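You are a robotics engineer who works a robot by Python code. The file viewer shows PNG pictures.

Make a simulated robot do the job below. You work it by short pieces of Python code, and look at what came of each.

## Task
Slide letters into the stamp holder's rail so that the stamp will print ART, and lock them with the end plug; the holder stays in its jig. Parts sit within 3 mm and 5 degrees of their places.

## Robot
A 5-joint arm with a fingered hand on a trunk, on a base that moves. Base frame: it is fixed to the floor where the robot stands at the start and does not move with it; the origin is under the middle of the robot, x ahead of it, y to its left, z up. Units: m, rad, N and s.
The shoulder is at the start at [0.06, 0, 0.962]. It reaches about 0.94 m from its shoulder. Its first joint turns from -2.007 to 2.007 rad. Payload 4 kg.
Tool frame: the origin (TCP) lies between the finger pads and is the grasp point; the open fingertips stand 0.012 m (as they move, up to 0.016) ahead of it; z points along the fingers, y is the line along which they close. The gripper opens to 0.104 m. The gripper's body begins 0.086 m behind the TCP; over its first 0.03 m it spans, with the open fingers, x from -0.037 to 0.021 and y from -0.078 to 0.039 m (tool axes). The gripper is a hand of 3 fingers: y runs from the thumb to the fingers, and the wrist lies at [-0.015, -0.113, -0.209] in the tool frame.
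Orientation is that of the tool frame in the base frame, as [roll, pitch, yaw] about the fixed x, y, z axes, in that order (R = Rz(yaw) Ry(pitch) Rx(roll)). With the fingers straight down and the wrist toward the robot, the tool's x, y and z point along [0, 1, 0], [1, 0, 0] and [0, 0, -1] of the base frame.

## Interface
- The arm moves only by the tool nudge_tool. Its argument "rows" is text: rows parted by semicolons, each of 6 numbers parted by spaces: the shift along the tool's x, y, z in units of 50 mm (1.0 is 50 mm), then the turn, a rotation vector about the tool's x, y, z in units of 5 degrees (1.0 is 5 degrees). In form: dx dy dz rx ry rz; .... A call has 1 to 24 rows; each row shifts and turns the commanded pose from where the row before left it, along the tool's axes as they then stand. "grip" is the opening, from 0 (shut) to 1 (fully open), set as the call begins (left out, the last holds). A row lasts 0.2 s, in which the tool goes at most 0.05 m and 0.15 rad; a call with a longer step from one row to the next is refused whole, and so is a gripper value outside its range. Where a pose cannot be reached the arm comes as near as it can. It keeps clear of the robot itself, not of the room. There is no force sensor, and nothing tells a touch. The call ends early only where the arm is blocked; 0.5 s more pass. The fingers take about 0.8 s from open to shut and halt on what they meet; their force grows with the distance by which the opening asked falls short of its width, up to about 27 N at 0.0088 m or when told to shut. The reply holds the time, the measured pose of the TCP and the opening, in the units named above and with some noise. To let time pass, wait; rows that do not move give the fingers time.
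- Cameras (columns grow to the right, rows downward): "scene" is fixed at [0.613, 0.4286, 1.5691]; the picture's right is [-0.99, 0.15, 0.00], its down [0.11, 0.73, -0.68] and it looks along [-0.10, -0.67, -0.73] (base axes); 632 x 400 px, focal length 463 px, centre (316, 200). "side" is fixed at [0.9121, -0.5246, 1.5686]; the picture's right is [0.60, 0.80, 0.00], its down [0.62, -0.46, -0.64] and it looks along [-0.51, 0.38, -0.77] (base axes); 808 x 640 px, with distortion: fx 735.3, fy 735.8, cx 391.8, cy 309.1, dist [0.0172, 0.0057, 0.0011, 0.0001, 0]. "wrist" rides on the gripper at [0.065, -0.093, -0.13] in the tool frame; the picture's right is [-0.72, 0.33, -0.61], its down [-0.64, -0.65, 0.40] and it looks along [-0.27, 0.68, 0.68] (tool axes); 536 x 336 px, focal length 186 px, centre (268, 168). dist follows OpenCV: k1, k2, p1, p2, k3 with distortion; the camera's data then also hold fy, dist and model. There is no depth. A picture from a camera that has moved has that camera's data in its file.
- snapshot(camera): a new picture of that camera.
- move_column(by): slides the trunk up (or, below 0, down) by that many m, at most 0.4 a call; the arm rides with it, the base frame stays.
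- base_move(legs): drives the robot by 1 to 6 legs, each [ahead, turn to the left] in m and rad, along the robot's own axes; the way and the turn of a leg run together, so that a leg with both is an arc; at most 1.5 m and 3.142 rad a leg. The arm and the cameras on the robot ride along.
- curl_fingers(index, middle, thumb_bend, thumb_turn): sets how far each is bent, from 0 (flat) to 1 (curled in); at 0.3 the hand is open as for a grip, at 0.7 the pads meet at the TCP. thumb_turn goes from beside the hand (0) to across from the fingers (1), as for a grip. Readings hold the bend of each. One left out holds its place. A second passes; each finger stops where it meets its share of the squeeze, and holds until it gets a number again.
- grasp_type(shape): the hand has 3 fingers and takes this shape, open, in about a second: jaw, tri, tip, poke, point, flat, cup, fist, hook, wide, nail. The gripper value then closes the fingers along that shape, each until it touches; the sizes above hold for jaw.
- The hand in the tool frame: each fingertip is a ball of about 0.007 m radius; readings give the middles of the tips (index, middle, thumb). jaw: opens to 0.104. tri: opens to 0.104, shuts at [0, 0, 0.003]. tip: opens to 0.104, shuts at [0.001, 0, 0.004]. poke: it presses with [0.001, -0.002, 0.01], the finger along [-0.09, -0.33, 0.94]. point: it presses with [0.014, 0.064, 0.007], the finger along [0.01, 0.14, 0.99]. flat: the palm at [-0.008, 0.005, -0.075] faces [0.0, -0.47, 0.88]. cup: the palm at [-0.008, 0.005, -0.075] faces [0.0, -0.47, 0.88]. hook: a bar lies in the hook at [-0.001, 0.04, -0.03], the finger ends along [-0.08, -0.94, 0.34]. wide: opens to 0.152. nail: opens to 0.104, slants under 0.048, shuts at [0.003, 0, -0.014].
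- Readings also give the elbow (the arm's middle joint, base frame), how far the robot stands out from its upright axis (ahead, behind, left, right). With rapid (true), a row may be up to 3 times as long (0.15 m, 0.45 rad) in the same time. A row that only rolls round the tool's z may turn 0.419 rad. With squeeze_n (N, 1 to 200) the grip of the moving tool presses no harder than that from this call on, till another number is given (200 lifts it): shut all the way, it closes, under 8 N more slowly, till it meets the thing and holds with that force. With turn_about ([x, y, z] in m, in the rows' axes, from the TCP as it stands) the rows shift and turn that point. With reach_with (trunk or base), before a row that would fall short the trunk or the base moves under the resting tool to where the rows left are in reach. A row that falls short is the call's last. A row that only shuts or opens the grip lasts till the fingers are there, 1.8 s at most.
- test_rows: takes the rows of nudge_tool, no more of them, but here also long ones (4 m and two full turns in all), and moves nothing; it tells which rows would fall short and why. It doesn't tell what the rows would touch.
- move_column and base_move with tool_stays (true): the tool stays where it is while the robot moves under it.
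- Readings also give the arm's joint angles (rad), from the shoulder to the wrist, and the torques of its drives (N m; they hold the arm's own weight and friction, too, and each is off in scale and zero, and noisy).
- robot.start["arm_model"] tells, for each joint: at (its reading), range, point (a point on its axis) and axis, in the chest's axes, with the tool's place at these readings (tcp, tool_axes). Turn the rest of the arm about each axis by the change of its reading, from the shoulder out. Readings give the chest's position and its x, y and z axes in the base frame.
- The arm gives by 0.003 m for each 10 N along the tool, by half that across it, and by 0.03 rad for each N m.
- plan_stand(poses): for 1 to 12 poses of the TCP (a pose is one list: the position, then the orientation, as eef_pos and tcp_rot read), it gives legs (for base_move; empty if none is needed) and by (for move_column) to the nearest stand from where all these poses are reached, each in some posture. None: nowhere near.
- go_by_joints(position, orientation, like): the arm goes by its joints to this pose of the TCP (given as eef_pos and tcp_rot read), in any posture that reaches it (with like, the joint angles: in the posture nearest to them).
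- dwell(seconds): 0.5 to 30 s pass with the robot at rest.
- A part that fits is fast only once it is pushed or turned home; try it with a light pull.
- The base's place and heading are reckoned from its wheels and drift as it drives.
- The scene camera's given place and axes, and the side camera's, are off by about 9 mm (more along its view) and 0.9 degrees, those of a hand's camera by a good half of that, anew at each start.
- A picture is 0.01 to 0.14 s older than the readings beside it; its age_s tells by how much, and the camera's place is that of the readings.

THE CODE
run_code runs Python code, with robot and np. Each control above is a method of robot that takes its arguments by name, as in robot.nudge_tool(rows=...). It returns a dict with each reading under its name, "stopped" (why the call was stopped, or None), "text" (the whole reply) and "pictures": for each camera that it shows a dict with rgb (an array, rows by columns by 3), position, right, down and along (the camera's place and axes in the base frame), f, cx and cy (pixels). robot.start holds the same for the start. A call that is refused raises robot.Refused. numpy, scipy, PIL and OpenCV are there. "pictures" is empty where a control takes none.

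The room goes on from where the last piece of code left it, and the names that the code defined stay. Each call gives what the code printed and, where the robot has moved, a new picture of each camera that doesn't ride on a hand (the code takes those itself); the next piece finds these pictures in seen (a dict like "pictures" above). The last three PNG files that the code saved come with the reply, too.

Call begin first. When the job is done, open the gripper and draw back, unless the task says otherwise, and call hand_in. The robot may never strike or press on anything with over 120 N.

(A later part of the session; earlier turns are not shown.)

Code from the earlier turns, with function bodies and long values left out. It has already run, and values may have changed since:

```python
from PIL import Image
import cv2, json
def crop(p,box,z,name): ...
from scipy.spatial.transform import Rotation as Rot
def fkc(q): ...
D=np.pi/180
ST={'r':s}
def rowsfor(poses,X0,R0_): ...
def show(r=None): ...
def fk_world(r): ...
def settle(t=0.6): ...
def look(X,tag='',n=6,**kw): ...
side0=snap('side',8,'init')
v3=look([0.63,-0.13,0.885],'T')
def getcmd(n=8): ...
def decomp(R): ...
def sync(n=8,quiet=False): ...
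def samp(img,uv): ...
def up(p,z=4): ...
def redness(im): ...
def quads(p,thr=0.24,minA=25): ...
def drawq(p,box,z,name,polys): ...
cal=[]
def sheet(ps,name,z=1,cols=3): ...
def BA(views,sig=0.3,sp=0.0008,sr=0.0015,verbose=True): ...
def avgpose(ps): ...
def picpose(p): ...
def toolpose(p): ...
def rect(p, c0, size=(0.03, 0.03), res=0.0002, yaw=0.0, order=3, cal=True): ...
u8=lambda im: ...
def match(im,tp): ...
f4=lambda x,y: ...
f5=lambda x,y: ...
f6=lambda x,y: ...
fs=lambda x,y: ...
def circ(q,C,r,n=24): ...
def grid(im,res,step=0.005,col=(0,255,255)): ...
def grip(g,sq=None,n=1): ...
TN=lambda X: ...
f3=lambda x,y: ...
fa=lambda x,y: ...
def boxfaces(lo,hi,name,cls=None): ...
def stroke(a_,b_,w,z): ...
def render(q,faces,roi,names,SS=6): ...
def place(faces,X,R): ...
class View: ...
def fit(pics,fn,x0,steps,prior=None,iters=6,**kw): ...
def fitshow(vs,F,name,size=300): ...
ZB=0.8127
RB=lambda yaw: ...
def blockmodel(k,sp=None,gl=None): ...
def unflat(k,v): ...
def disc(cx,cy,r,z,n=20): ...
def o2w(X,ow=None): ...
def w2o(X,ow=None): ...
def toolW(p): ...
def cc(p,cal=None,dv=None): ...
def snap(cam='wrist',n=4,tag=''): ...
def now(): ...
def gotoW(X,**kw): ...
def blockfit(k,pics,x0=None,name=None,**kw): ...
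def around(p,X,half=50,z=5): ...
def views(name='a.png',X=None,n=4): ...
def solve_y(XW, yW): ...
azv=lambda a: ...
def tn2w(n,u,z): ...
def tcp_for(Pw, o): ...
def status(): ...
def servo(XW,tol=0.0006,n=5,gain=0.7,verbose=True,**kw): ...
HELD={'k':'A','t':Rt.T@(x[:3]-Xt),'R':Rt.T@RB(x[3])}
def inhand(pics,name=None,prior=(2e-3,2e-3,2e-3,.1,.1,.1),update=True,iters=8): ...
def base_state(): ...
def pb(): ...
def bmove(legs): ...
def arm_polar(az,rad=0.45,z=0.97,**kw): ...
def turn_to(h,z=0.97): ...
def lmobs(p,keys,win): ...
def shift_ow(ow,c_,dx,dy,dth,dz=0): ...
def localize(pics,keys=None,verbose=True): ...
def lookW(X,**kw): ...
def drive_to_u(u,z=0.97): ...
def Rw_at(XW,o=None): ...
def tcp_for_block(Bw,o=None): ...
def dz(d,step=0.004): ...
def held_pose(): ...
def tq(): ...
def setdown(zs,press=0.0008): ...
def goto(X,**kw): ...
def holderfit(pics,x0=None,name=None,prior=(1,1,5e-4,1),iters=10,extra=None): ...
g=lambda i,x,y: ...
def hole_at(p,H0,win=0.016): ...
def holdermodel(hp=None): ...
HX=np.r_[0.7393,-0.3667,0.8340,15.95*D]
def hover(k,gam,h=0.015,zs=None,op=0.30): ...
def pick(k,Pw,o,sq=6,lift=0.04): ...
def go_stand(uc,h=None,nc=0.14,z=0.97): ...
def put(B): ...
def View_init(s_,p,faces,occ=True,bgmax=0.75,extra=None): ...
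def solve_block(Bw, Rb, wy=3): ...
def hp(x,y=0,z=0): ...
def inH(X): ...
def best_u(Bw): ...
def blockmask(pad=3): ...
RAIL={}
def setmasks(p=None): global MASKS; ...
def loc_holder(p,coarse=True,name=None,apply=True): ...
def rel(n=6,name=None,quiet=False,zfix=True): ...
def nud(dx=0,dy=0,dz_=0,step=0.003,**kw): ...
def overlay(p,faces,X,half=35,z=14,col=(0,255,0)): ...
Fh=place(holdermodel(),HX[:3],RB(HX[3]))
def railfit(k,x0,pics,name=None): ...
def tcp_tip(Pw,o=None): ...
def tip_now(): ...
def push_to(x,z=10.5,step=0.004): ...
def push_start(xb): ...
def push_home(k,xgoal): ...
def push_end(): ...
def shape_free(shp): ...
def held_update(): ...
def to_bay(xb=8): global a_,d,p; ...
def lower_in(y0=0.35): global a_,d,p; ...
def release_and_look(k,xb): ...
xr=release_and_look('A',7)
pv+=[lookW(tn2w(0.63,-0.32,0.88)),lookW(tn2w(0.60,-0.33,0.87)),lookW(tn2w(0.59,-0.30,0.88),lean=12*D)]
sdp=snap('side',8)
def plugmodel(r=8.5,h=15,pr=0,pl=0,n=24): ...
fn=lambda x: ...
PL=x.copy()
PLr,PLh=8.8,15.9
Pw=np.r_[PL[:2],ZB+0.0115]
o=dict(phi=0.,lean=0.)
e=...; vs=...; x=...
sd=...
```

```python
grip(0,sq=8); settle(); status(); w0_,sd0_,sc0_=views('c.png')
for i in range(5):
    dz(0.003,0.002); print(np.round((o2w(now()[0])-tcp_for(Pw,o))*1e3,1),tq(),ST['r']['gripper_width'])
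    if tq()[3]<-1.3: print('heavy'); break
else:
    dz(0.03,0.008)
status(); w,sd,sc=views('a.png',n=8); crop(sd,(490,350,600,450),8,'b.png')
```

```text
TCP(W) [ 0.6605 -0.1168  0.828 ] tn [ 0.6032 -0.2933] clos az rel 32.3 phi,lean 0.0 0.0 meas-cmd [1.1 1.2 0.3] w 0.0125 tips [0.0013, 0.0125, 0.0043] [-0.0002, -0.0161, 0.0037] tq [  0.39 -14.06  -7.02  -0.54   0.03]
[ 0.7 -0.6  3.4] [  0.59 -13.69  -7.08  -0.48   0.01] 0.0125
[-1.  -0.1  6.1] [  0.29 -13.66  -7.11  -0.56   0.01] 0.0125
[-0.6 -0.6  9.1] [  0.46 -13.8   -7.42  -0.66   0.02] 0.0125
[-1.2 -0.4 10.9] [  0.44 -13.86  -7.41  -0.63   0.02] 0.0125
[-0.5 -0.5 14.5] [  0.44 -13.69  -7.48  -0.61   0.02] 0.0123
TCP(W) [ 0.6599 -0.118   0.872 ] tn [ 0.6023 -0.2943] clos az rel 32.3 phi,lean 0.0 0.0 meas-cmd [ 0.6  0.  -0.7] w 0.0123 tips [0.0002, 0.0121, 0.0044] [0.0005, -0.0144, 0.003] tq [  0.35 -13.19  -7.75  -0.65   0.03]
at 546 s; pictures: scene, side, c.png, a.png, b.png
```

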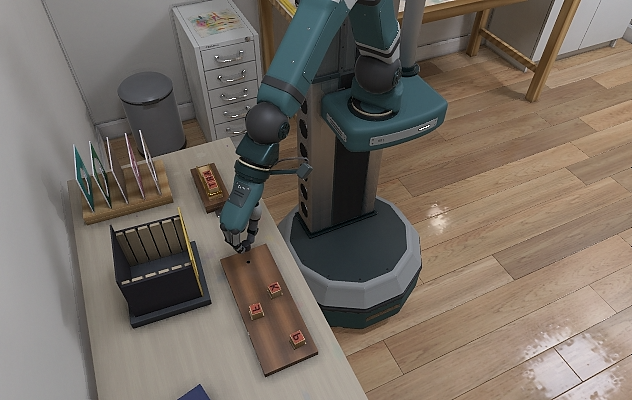

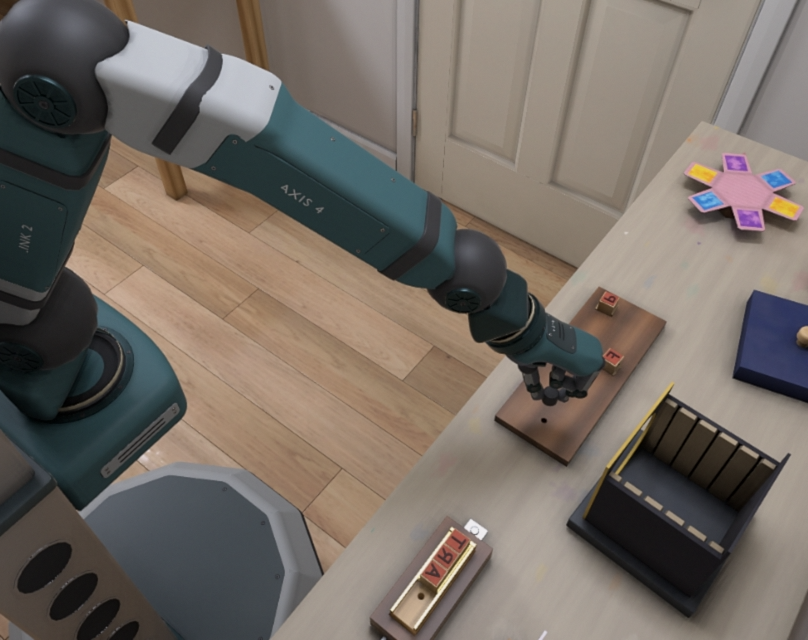

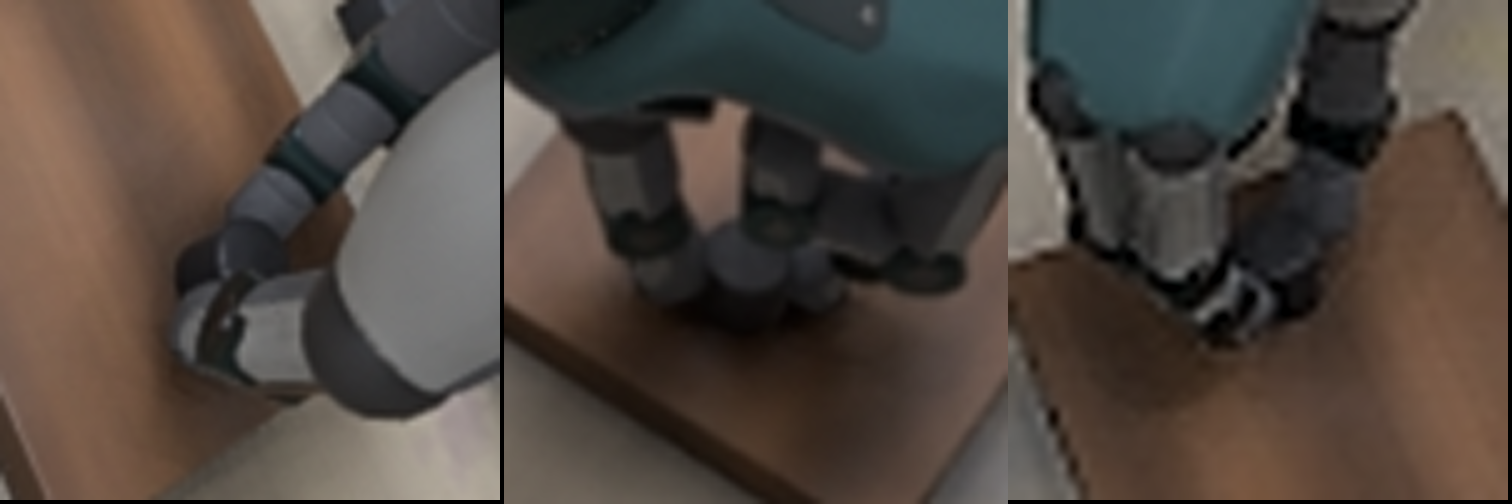

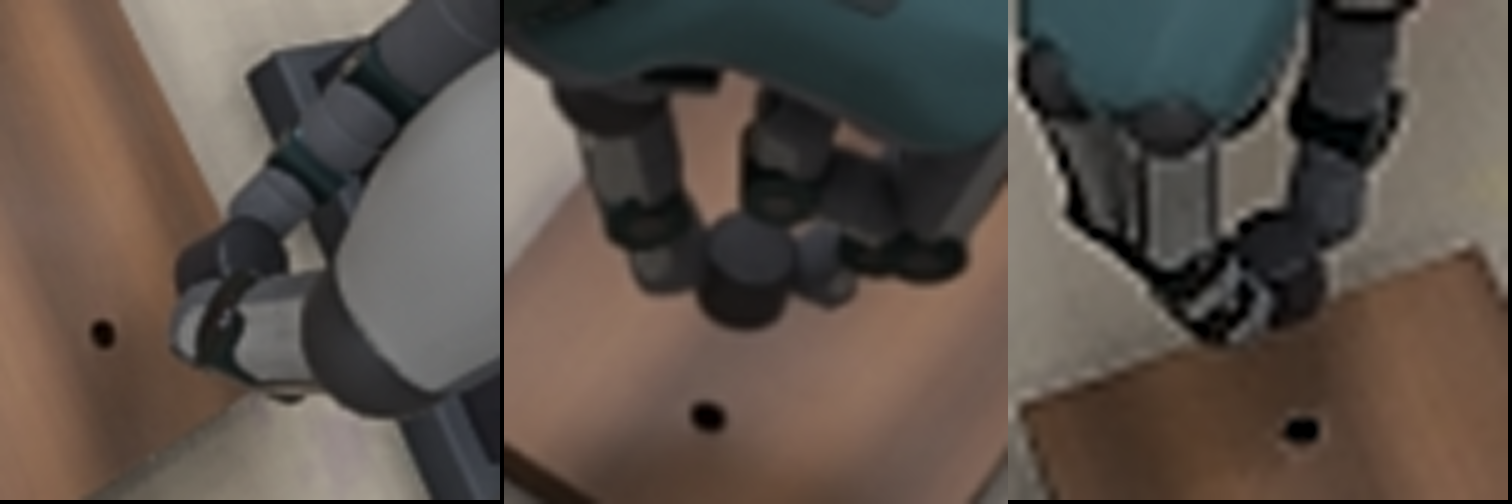

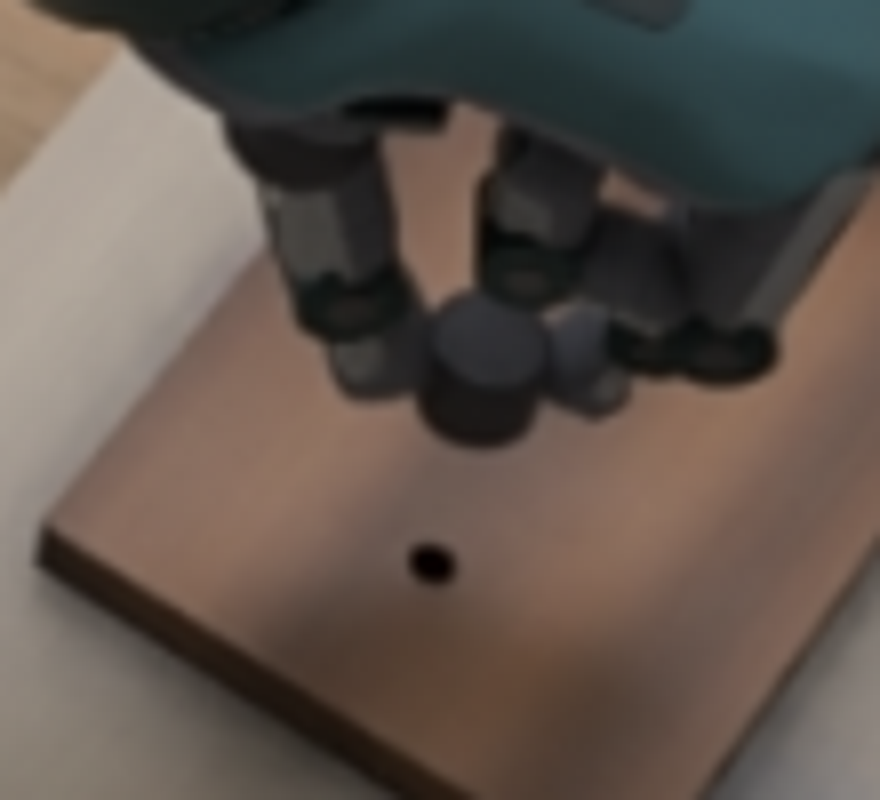

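```python
gotoW(tn2w(0.60,-0.30,0.95),quiet=True)
pg=[]
for X,ph,le in ((tn2w(0.60,-0.33,1.0),-50,0),(tn2w(0.60,-0.36,1.02),-35,35),(tn2w(0.60,-0.36,1.02),45,10)):
    gotoW(X,quiet=True,phi=ph*D,lean=le*D); settle(); pg.append((snap(n=6),snap('side',8),snap('scene',8)))
sheet([around(t[i],toolW(t[0])[0],h,z) for t in pg for i,h,z in((0,42,6),(1,36,7),(2,21,12))],'a.png')
gotoW(tn2w(0.58,-0.38,0.95),quiet=True,phi=0,lean=0); status()
```

```text
TCP(W) [ 0.6625 -0.2067  0.949 ] tn [ 0.5805 -0.3803] clos az rel 25.3 phi,lean 0.0 0.0 meas-cmd [ 0.6 -0.1 -1. ] w 0.012 tips [0.0002, 0.0121, 0.0044] [0.0, -0.0153, 0.003] tq [ 0.75 -9.33 -8.03 -0.63  0.06]
at 557 s; pictures: scene, side, a.png
```

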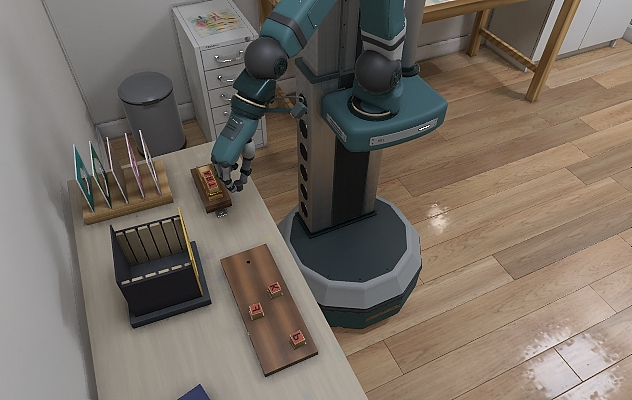

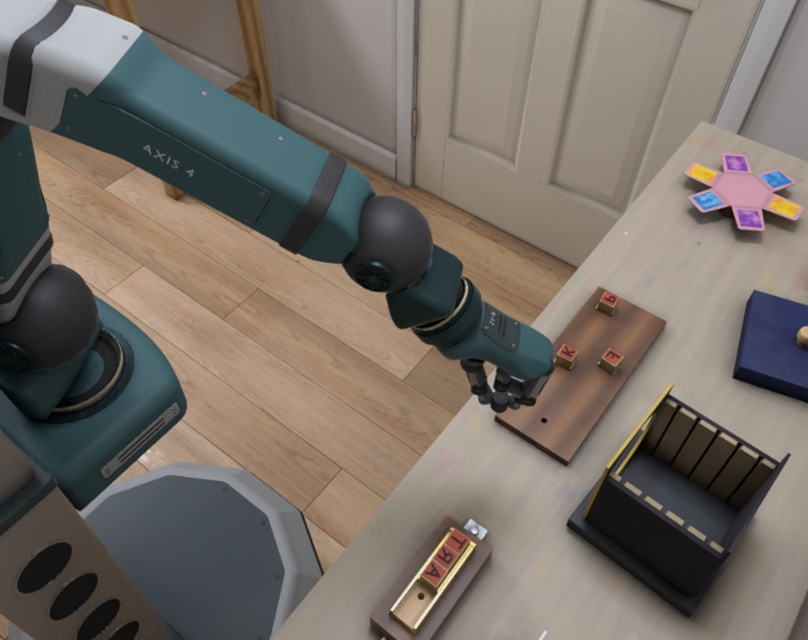

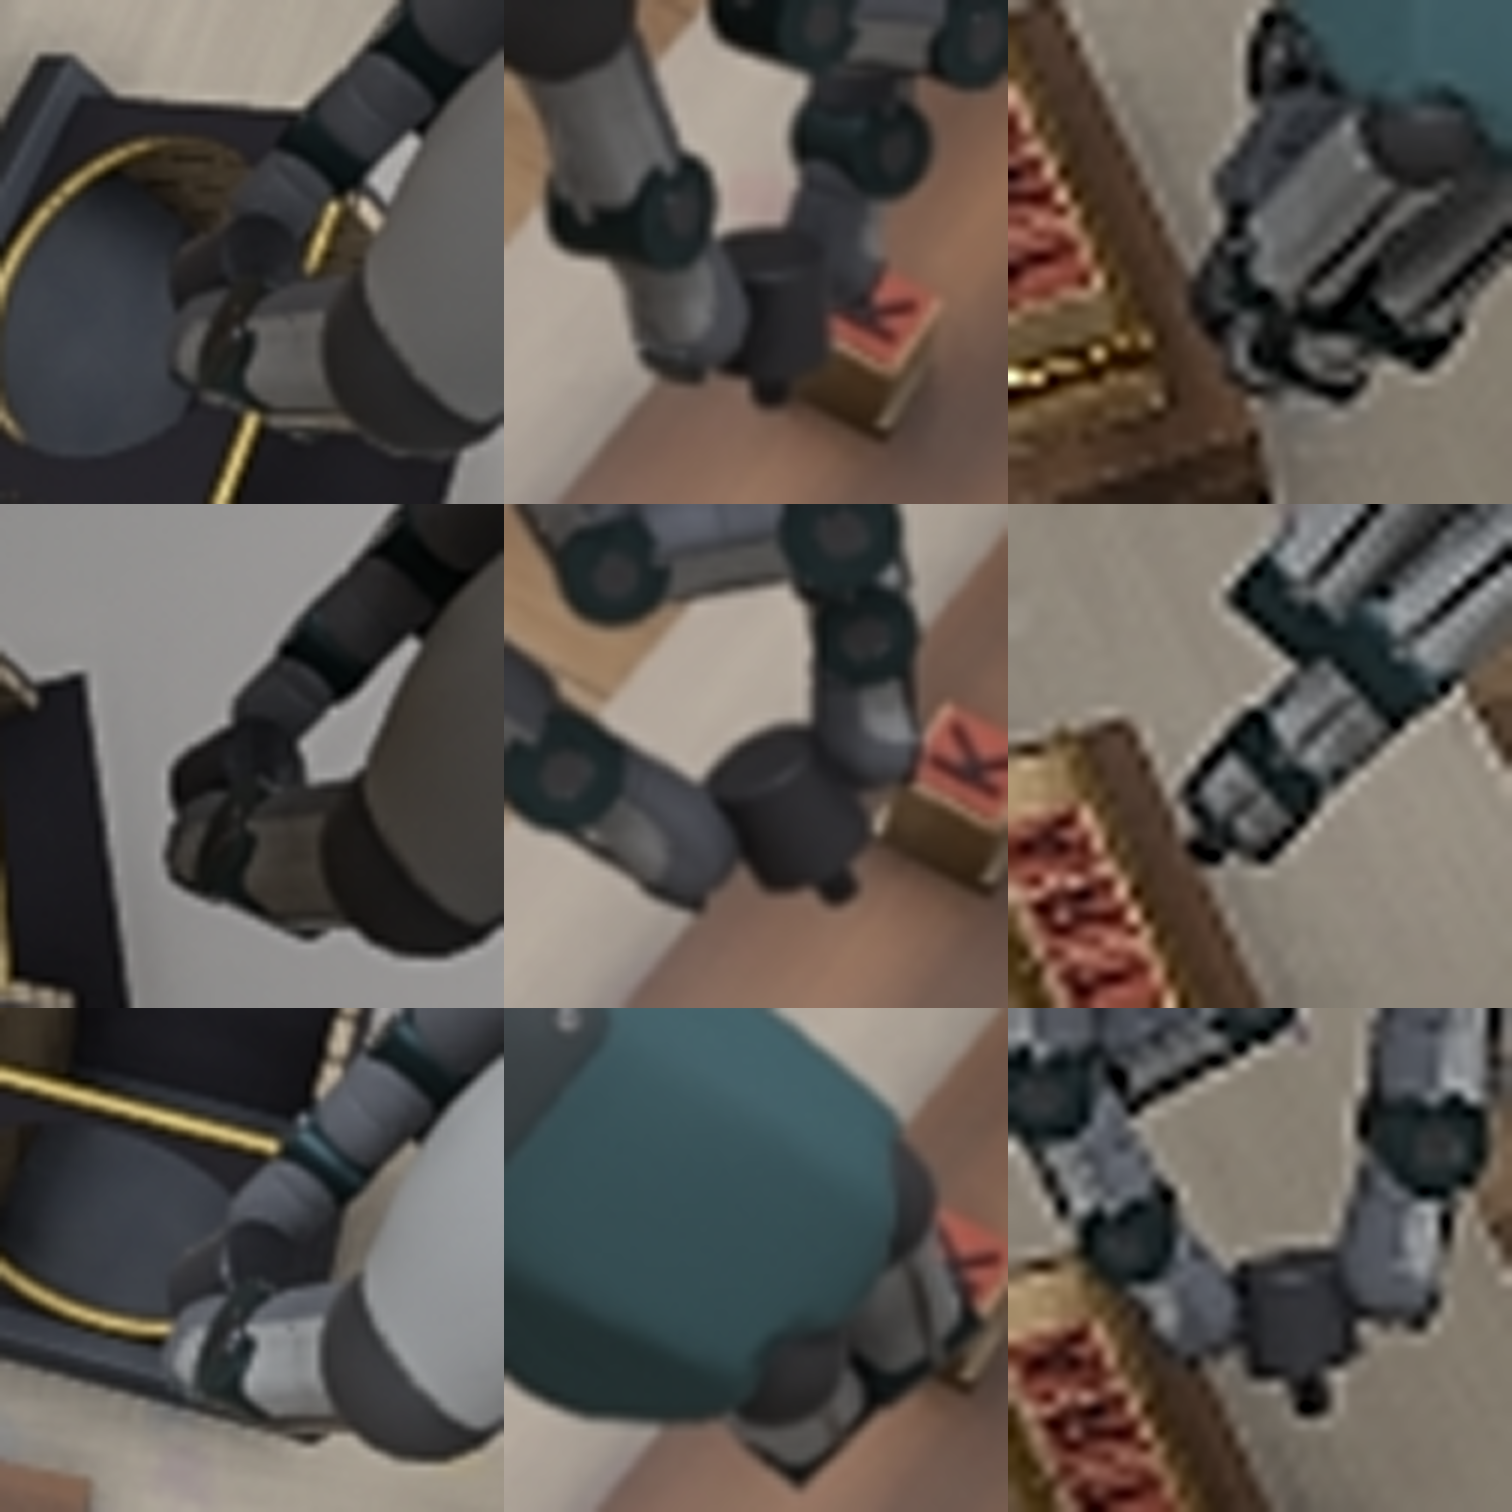

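```python
def fingermask(tw,grow=0.0):
    # tw: dict picture id -> (X,R) of the tool
    segs=[((0.3,13.3,4),(1,24,-12),7.8),((1,24,-12),(2,40,-32),9.5),((0,-15.5,3),(0,-26,-15),8.3),((0,-26,-15),(3,-40,-45),10)]
    def ex(q,roi):
        X,R=tw[q['id']]; x0,y0,x1,y1=roi; m=np.zeros((y1-y0,x1-x0),np.uint8)
        for i,(a0,a1,r_) in enumerate(segs):
            if q['cam']=='wrist' and i==0: a0=(0.5,16,0)
            pts_=np.vstack([circ(q,X+R@np.array(c_)*1e-3,(r_+grow)*1e-3) for c_ in (a0,a1)])-[x0,y0]
            cv2.fillConvexPoly(m,cv2.convexHull(np.round(pts_*16).astype(np.int32)),1,cv2.LINE_8,4)
        return m>0
    return ex
RP0=np.diag([1.,-1,-1])
def plugpose(x): return x[:3],Rot.from_rotvec([x[3],x[4],0]).as_matrix()@RP0
def plugfit(pics,tools,x0,prior,name=None,free_off=True,iters=10):
    tw={p_['id']:t_ for p_,t_ in zip(pics,tools)}; ex=fingermask(tw); x=np.array(x0,float); n0=len(x)
    offi=[i for i,p_ in enumerate(pics) if p_['cam']!='wrist' and free_off]
    x=np.r_[x,np.zeros(2*len(offi))]; xi=x.copy(); steps=np.r_[[2e-4]*3,2*D,2*D,.3,.2,[2.5e-4]*(2*len(offi))]; prior=np.r_[prior,[0.002]*(2*len(offi))]
    def faces(x,i):
        t_,R_=plugpose(x); t_=t_+(RP0-R_)@np.array([0,0,.011]); X,R=tools[i]; X=X+R@t_
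        if i in offi: j=n0+2*offi.index(i); X=X+x[j]*pics[i]['right']+x[j+1]*pics[i]['down']
        return place(plugmodel(PLr,PLh-0.4,x[6],x[5]),X,R@R_)
    for it in range(iters):
        vs=[View(p_,faces(x,i),occ=False,bgmax=0.99,extra=ex) for i,p_ in enumerate(pics)]
        for i,v in enumerate(vs):
            e=np.linalg.norm(v.res(faces(x,i),True)[0],axis=1); v.w=1/(1+(e/max(6,2*np.median(e)))**2)
        rf=lambda x:np.concatenate([v.res(faces(x,i)) for i,v in enumerate(vs)])
        r0=rf(x); J=np.stack([(rf(x+np.eye(len(x))[i]*steps)-rf(x-np.eye(len(x))[i]*steps))/2 for i in range(len(x))],1)
        s2=r0.var()*6; w_=(steps/prior)**2; A=J.T@J/s2+np.diag(w_); d_=-np.linalg.solve(A,J.T@r0/s2+w_*(x-xi)/steps); d_*=min(1,4/np.abs(d_).max())*1.2; x=x+d_*steps
        if np.abs(d_).max()<0.1: break
    if name:
        ims=[]
        for i,v in enumerate(vs):
            e,o_=v.res(faces(x,i),True); z=300/max(v.im.shape[:2]); ims.append(np.vstack([cv2.resize(u8(j*1.6),None,fx=z,fy=z,interpolation=cv2.INTER_CUBIC) for j in (v.im,o_)]))
        sheet(ims,name,cols=min(4,len(ims)))
    print('t mm',np.round(x[:3]*1e3,2),'tilt',np.round(x[3:5]/D,1),'pin l,r',np.round(x[5:7],2),'offs',np.round(x[7:]*1e3,1),'e',round(float(r0.std()),1))
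    return x[:n0]
wS=snap(n=8); sS=snap('side',8)
x0=np.r_[0,-0.0012,0.0148,0,0,7.5,2.8]
pics=[w,wS,pg[1][0],sd,sS,pg[0][1],pg[1][1],pg[2][2]]; tools=[toolW(q_) for q_ in (w,wS,pg[1][0],w,wS,pg[0][0],pg[1][0],pg[2][0])]
xp=plugfit(pics,tools,x0,[2e-3,2e-3,5e-4,.2,.2,3,1],'b.png',iters=14)
for q_ in (w,wS,pg[1][0],w0_): plugfit([q_],[toolW(q_)],xp,[2e-3,2e-3,1e-5,1e-3,1e-3,.01,.01])
```

```text
t mm [-0.9  -0.41 15.09] tilt [ 1.1 -2. ] pin l,r [6.77 2.44] offs [-1.4 -1.7 -1.  -0.8 -0.6 -0.9 -0.6 -0.2  2.  -1.2] e 5.2
t mm [-0.54 -0.62 15.09] tilt [ 1.1 -2. ] pin l,r [6.77 2.44] offs [] e 4.1
t mm [-0.83 -0.32 15.1 ] tilt [ 1.1 -2. ] pin l,r [6.77 2.44] offs [] e 5.2
t mm [-1.02 -0.1  15.1 ] tilt [ 1.1 -2. ] pin l,r [6.77 2.44] offs [] e 5.3
t mm [-0.79 -0.69 15.09] tilt [ 1.1 -2. ] pin l,r [6.77 2.44] offs [] e 3.0
at 557 s; pictures: b.png
```

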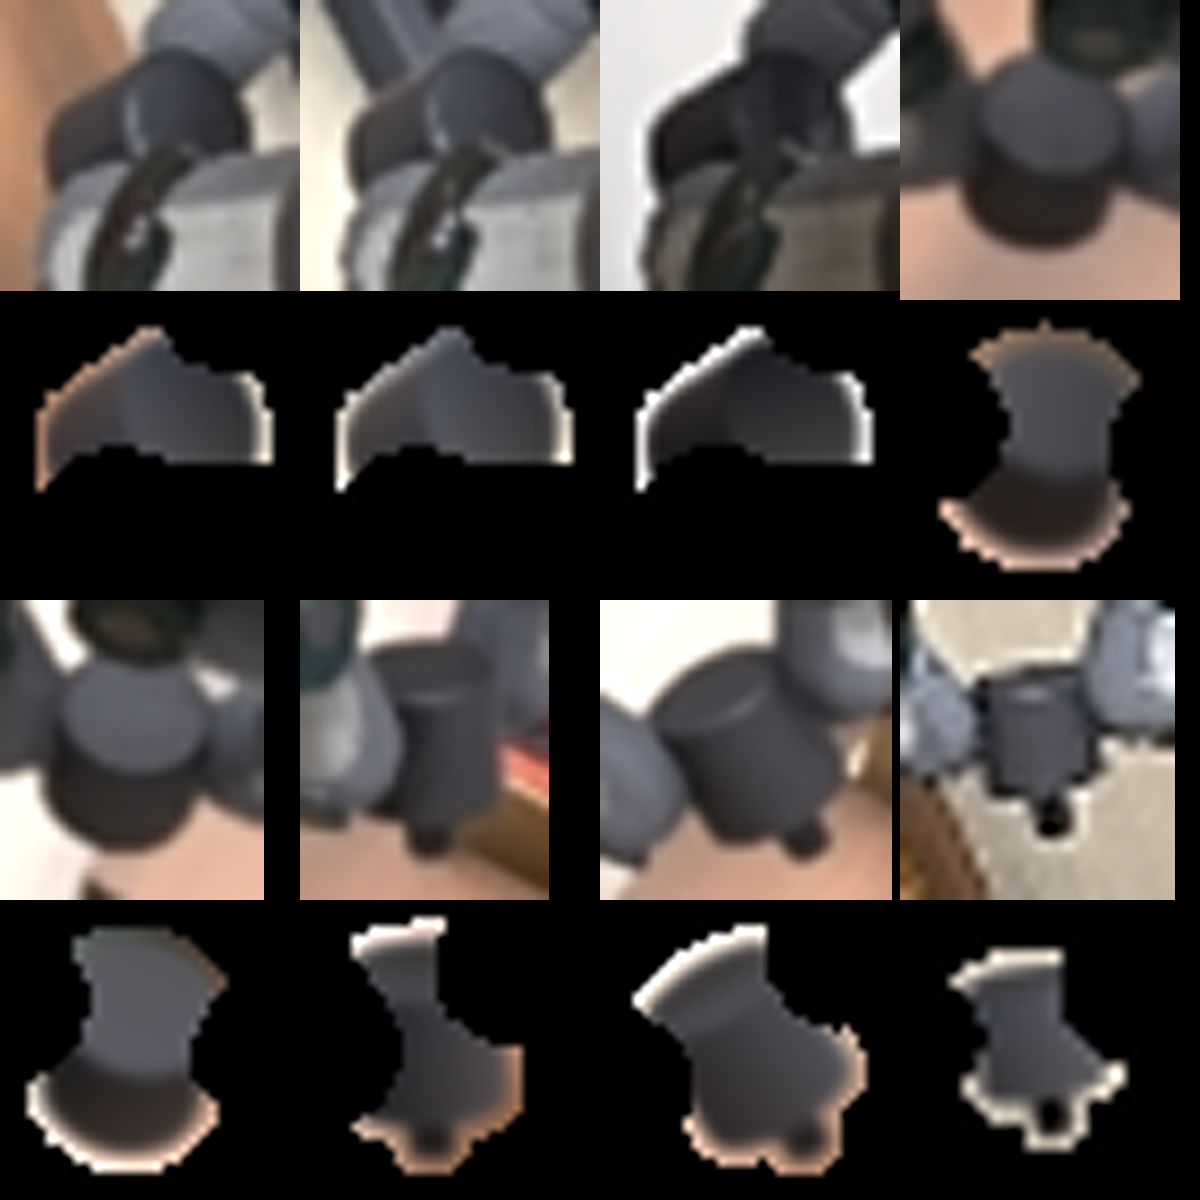

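```python
xp=np.r_[-0.0006,-0.0009,0.0148,0.6*D,-1.2*D,7,2.6]
t_,R_=plugpose(xp); t_=t_+(RP0-R_)@np.array([0,0,.011])
HELD.update(k='plug',t=t_+R_@np.array([0,0,-0.007]),R=R_); print(HELD['t']*1e3)
_bm=blockmodel
def blockmodel(k,sp=None,gl=None):
    if k=='plug': return [(v+[0,0,0.007],c_) for v,c_ in plugmodel(PLr,PLh,2.6,7,n=12)]
    return _bm(k,sp,gl)
p=lookW(hp(22,10,70),phi=0,lean=0); loc_holder(p,coarse=False)
c_,r_=hole_at(p,HX,win=0.013); print('hole seen at',inH(c_),r_)
o=dict(phi=0.,lean=0.)
gotoW(tcp_for_block(hp(6,0,30),o),quiet=True); servo(tcp_for_block(hp(5,0,4),o),step=.008,n=2,tol=0.001)
d,a_,p=rel(name='b.png'); w,sd,sc=views('a.png',n=8); status()
Xb,Rb_=held_pose(); Xt,Rt=toolW(w); Fb=[(v,'B'+c_) for v,c_ in place(blockmodel('plug'),Xt+Rt@HELD['t'],Rt@HELD['R'])]
Image.fromarray(overlay(w,Fh+Fb,Xb,30,13)).save('c.png')
```

```text
[-0.977  -1.0885 21.7951]
t 559.8 pos [ 0.755  -0.3776  0.9028] err mm [ 1.4  1.2 -1.3] rot err deg [-0.14  0.05  0.22] w 0.012 stop None
holder seen off by [-0.72  1.11 -0.44] deg 0.08 e 4.8
hole seen at [-0.6529  0.0014  0.    ] 3.3526425
  servo [[0.6, -0.8, 0.4], [-0.7, -0.3, 0.7], [0.1, 0.4, -0.5]]
in holder frame mm [5.16 0.35 4.64] deg [   1.9   -1.  -176.3] | holder fit off [-0.07 -0.36 -0.3 ] e 4.6 | meas-cmd [-0.4  0.1 -0.3] tq [  0.44 -10.01  -7.3   -0.64   0.02]
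TCP(W) [ 0.7413 -0.3706  0.8603] tn [ 0.6114 -0.5595] clos az rel 3.7 phi,lean 0.0 0.0 meas-cmd [-0.   0.4 -0.3] w 0.0117 tips [0.0002, 0.0121, 0.0044] [0.0, -0.0153, 0.003] tq [  0.44 -10.01  -7.3   -0.64   0.02]
at 564 s; pictures: scene, side, b.png, a.png, c.png
```

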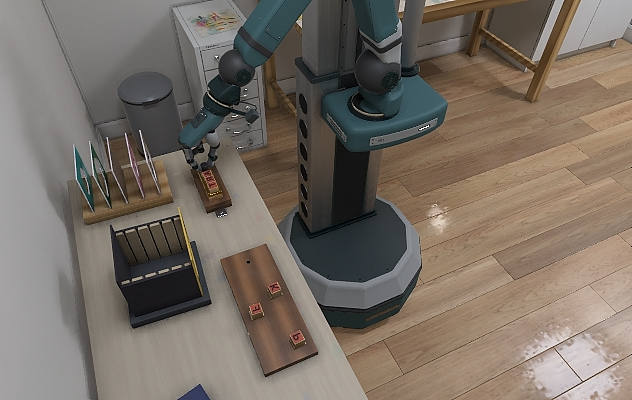

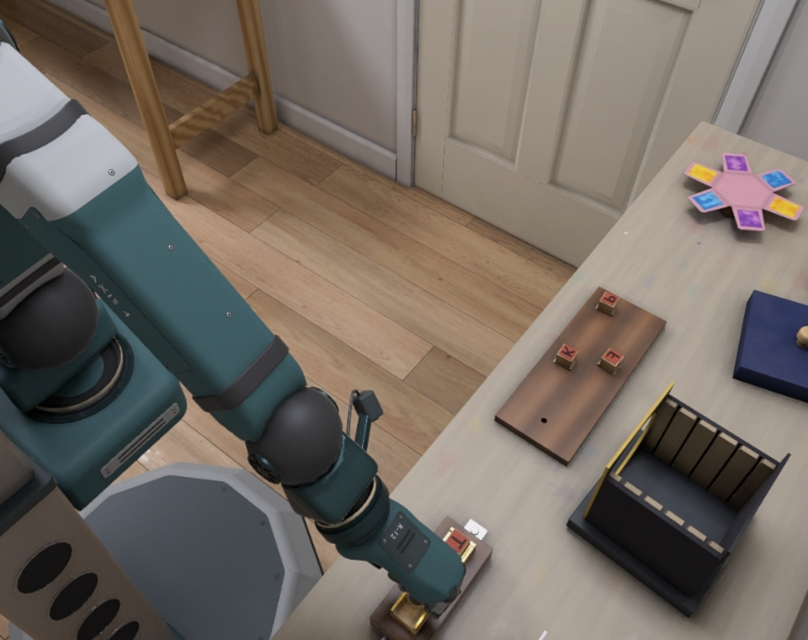

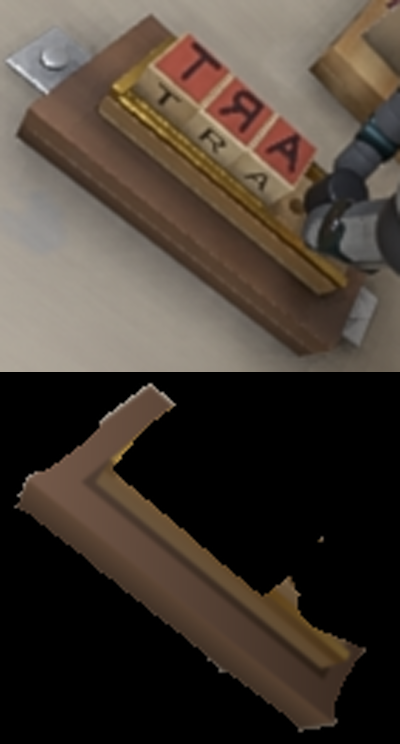

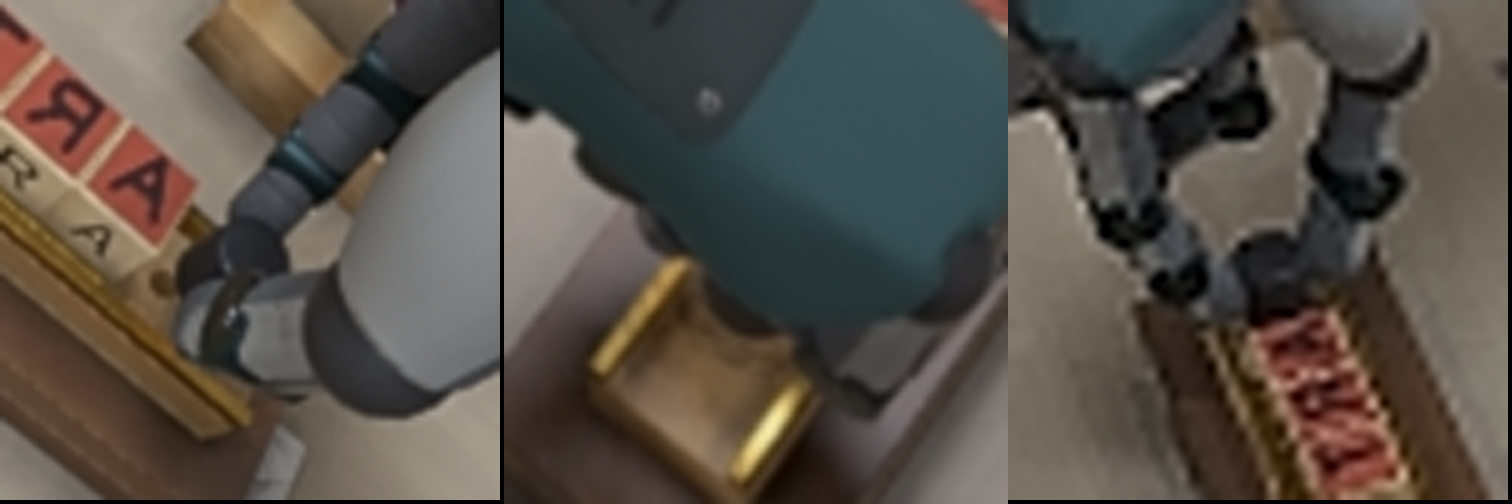

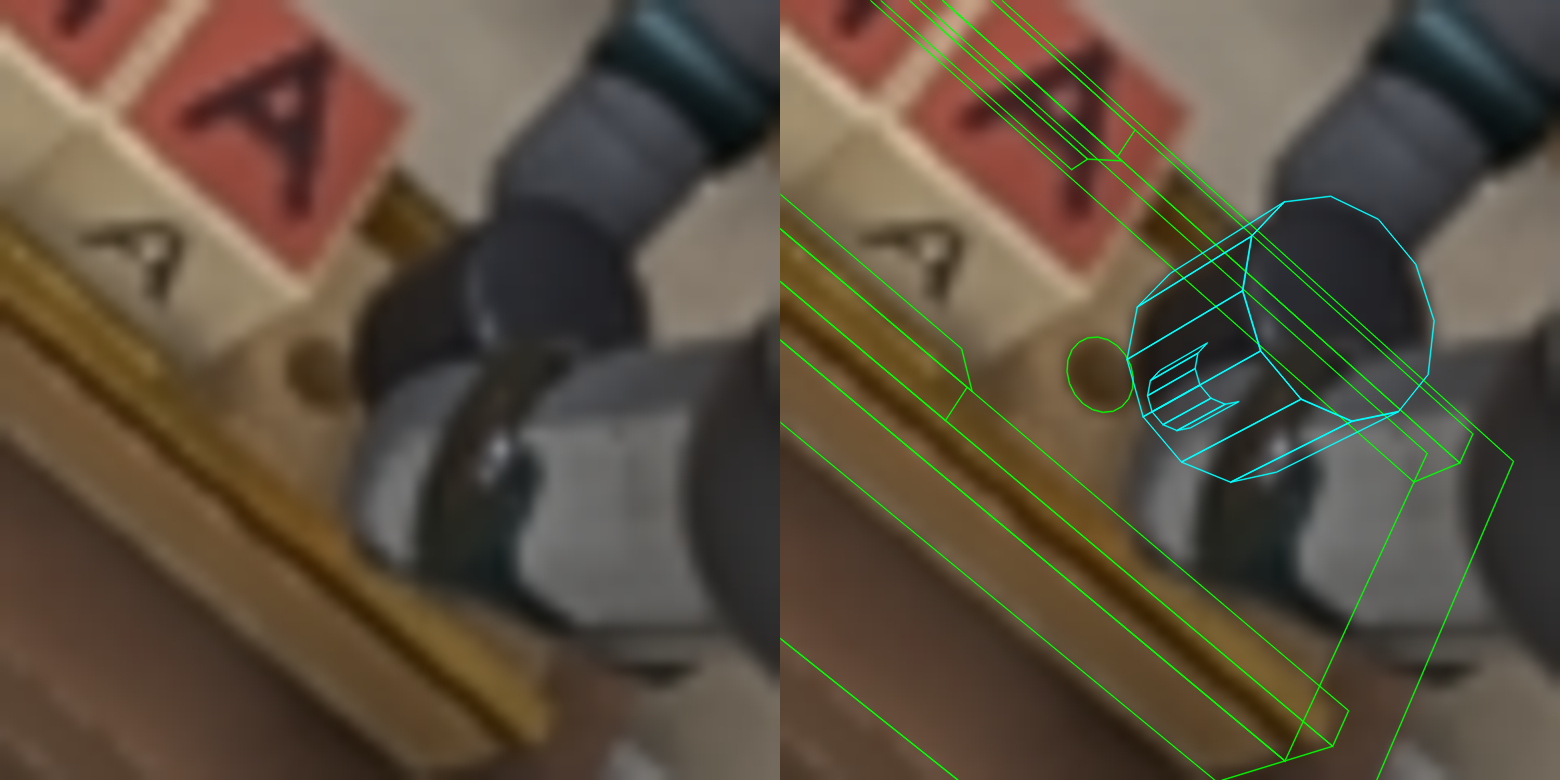

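```python
def relq():
    global d,a_,p
    d,a_,p=rel(quiet=True); print('pin',np.round(d,2),'tq',tq(),'w',ST['r']['gripper_width'])
nud(-4,-0.3,-2,step=0.0015); relq()
for i in range(4):
    if np.hypot(d[0],d[1])<0.45: break
    nud(np.clip(-0.55*d[0],-1,1),np.clip(-0.55*d[1],-1,1),0.4*(2-d[2])); relq()
t0=tq()
for i in range(8):
    nud(np.clip(-0.35*d[0],-.4,.4),np.clip(-0.35*d[1],-.4,.4),-0.9); relq()
    if tq()[2]-t0[2]>0.6 or d[2]<-3.5: break
w,sd,sc=views('a.png',n=8)
Xt,Rt=toolW(w); Fb=[(v,'B'+c_) for v,c_ in place(blockmodel('plug'),Xt+Rt@HELD['t'],Rt@HELD['R'])]
Image.fromarray(overlay(w,Fh+Fb,held_pose()[0],30,13)).save('c.png')
```

```text
pin [ 2.43 -0.13  2.98] tq [  0.39 -10.33  -7.19  -0.64   0.03] w 0.0116
pin [1.19 0.11 2.32] tq [  0.35 -10.35  -7.19  -0.66   0.02] w 0.0117
pin [ 1.23 -0.15  2.84] tq [  0.37 -10.23  -7.17  -0.65   0.03] w 0.0117
pin [0.16 0.57 2.  ] tq [  0.32 -10.26  -7.23  -0.66   0.03] w 0.0117
pin [0.22 0.43 2.39] tq [  0.24 -10.22  -7.33  -0.65   0.03] w 0.0117
pin [-0.   -0.49  1.72] tq [  0.33 -10.3   -7.24  -0.66   0.04] w 0.0117
pin [-0.13 -0.21  0.79] tq [ 0.32 -9.8  -6.68 -0.47  0.02] w 0.012
at 572 s; pictures: scene, side, a.png, c.png
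```

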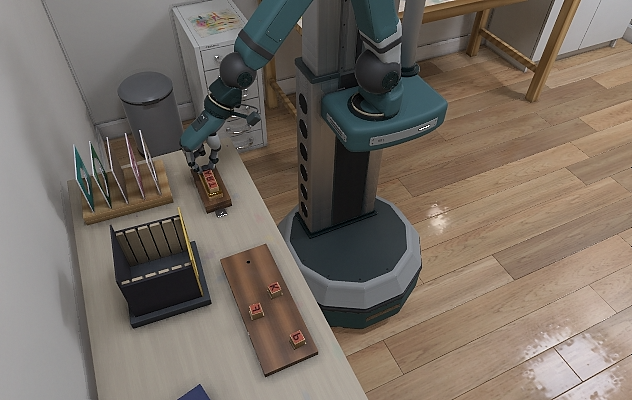

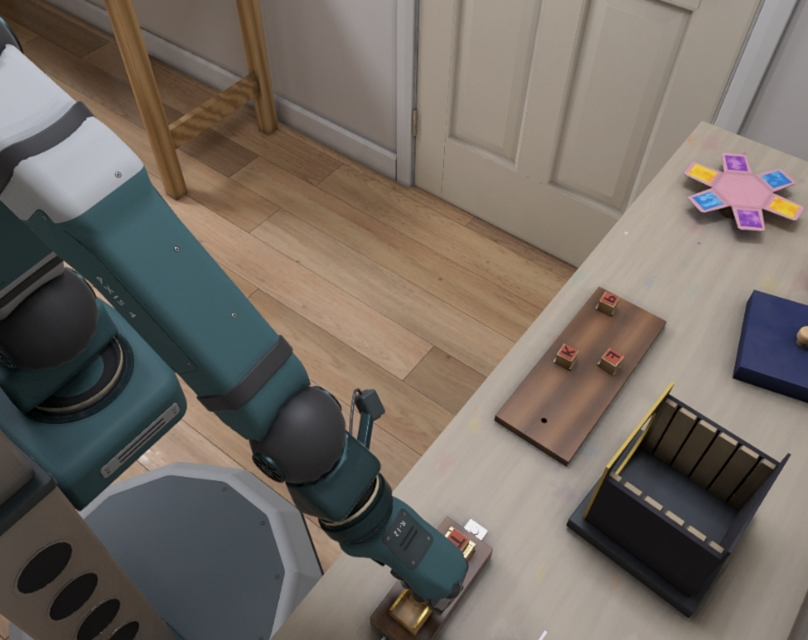

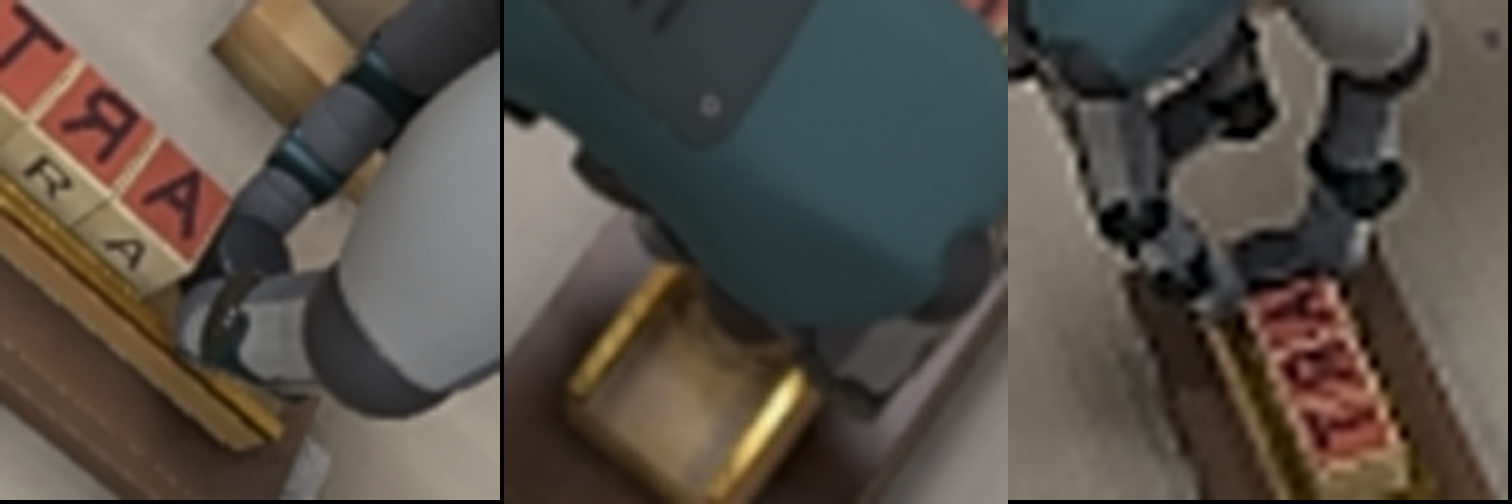

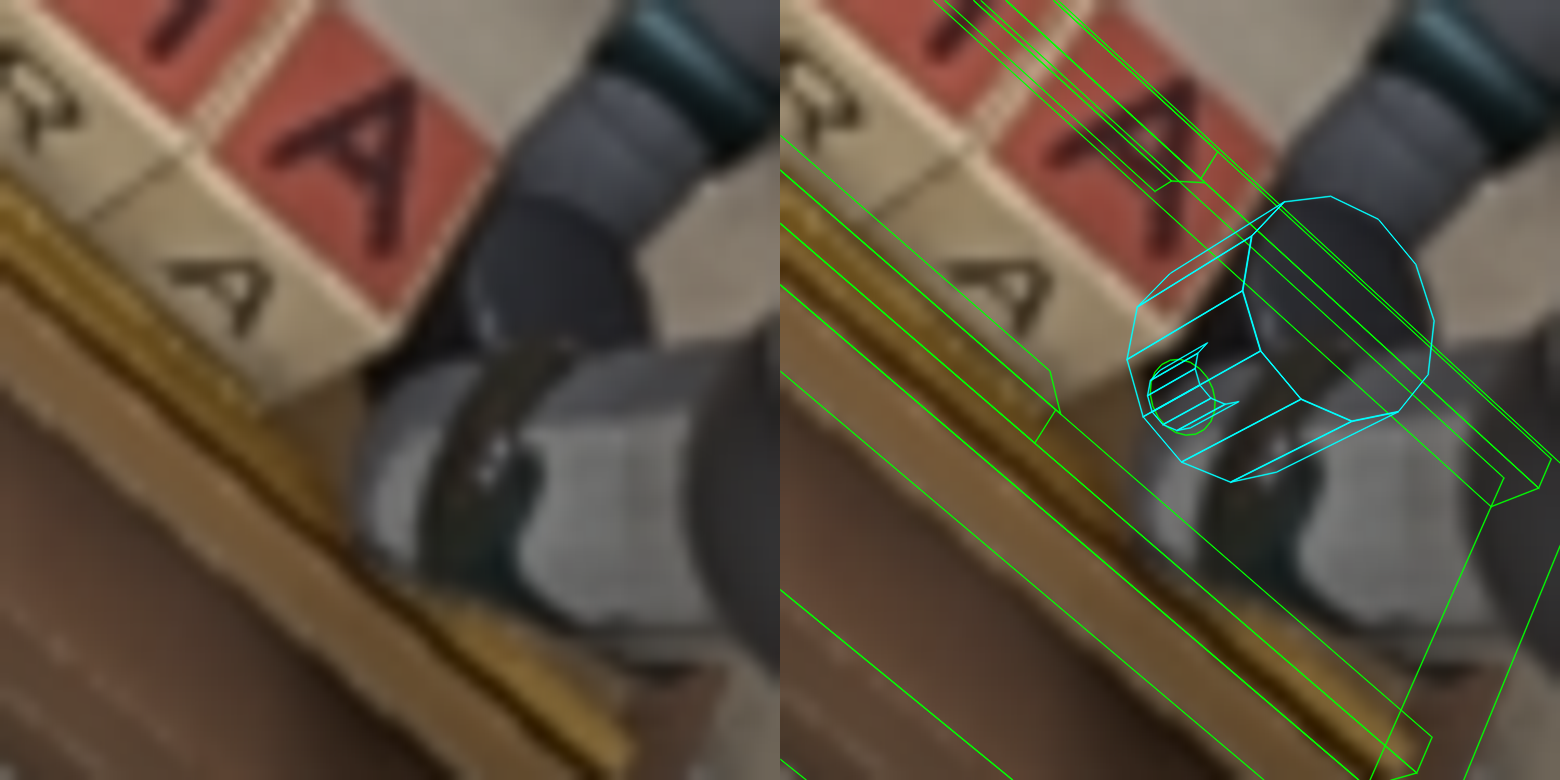

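```python
B4=-7.25
F=lambda:(tq()[2]-B4)/0.42
log=[]
def probe(tx,ty):
    for j in range(2):
        ex_,ey_=tx-d[0],ty-d[1]
        if j and np.hypot(ex_,ey_)<0.35: break
        f=F(); nud(np.clip(0.7*ex_,-.8,.8),np.clip(0.7*ey_,-.8,.8),0.3 if f>2.8 else 0); relq()
        while F()<0.9 and d[2]>-2.5:
            nud(0,0,-0.7); relq()
        if d[2]<-1.2: return True
    log.append(d.copy()); return False
for tx,ty in [(0,0.6),(-0.7,0.3),(-0.7,-0.5),(0,-0.9),(0.7,-0.5),(0.7,0.4)]:
    print('probe',tx,ty)
    if probe(tx,ty): print('in'); break
w,sd,sc=views('a.png',n=8)
```

```text
probe 0 0.6
pin [-0.76 -0.58  1.93] tq [  0.14 -10.19  -7.31  -0.68   0.06] w 0.012
pin [-0.74 -0.23  0.53] tq [ 0.23 -9.55 -6.65 -0.52  0.03] w 0.012
pin [ 0.59 -0.2   0.47] tq [ 0.46 -9.39 -6.63 -0.54  0.01] w 0.0121
probe -0.7 0.3
pin [-0.27  0.42  0.07] tq [ 0.17 -9.89 -7.33 -0.72  0.03] w 0.0122
pin [-0.85  0.93 -1.06] tq [-0.31 -9.5  -6.76 -0.62  0.08] w 0.0123
pin [-0.61  0.4  -0.14] tq [ 0.03 -9.99 -6.98 -0.65  0.06] w 0.0122
pin [-0.94  1.23 -0.96] tq [ 0.36 -9.42 -6.76 -0.65  0.02] w 0.0124
probe -0.7 -0.5
pin [-0.64  0.54 -1.11] tq [ 0.46 -9.   -5.57 -0.18 -0.01] w 0.0124
pin [-0.79  0.37 -0.88] tq [ 0.07 -8.82 -5.45 -0.08  0.  ] w 0.0124
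probe 0 -0.9
pin [-0.42 -0.29 -1.2 ] tq [ 0.49 -8.8  -4.98  0.1  -0.02] w 0.0124
pin [ 0.16 -0.73 -1.46] tq [ 0.43 -9.45 -5.44  0.03 -0.02] w 0.0125
in
at 584 s; pictures: scene, side, a.png
```

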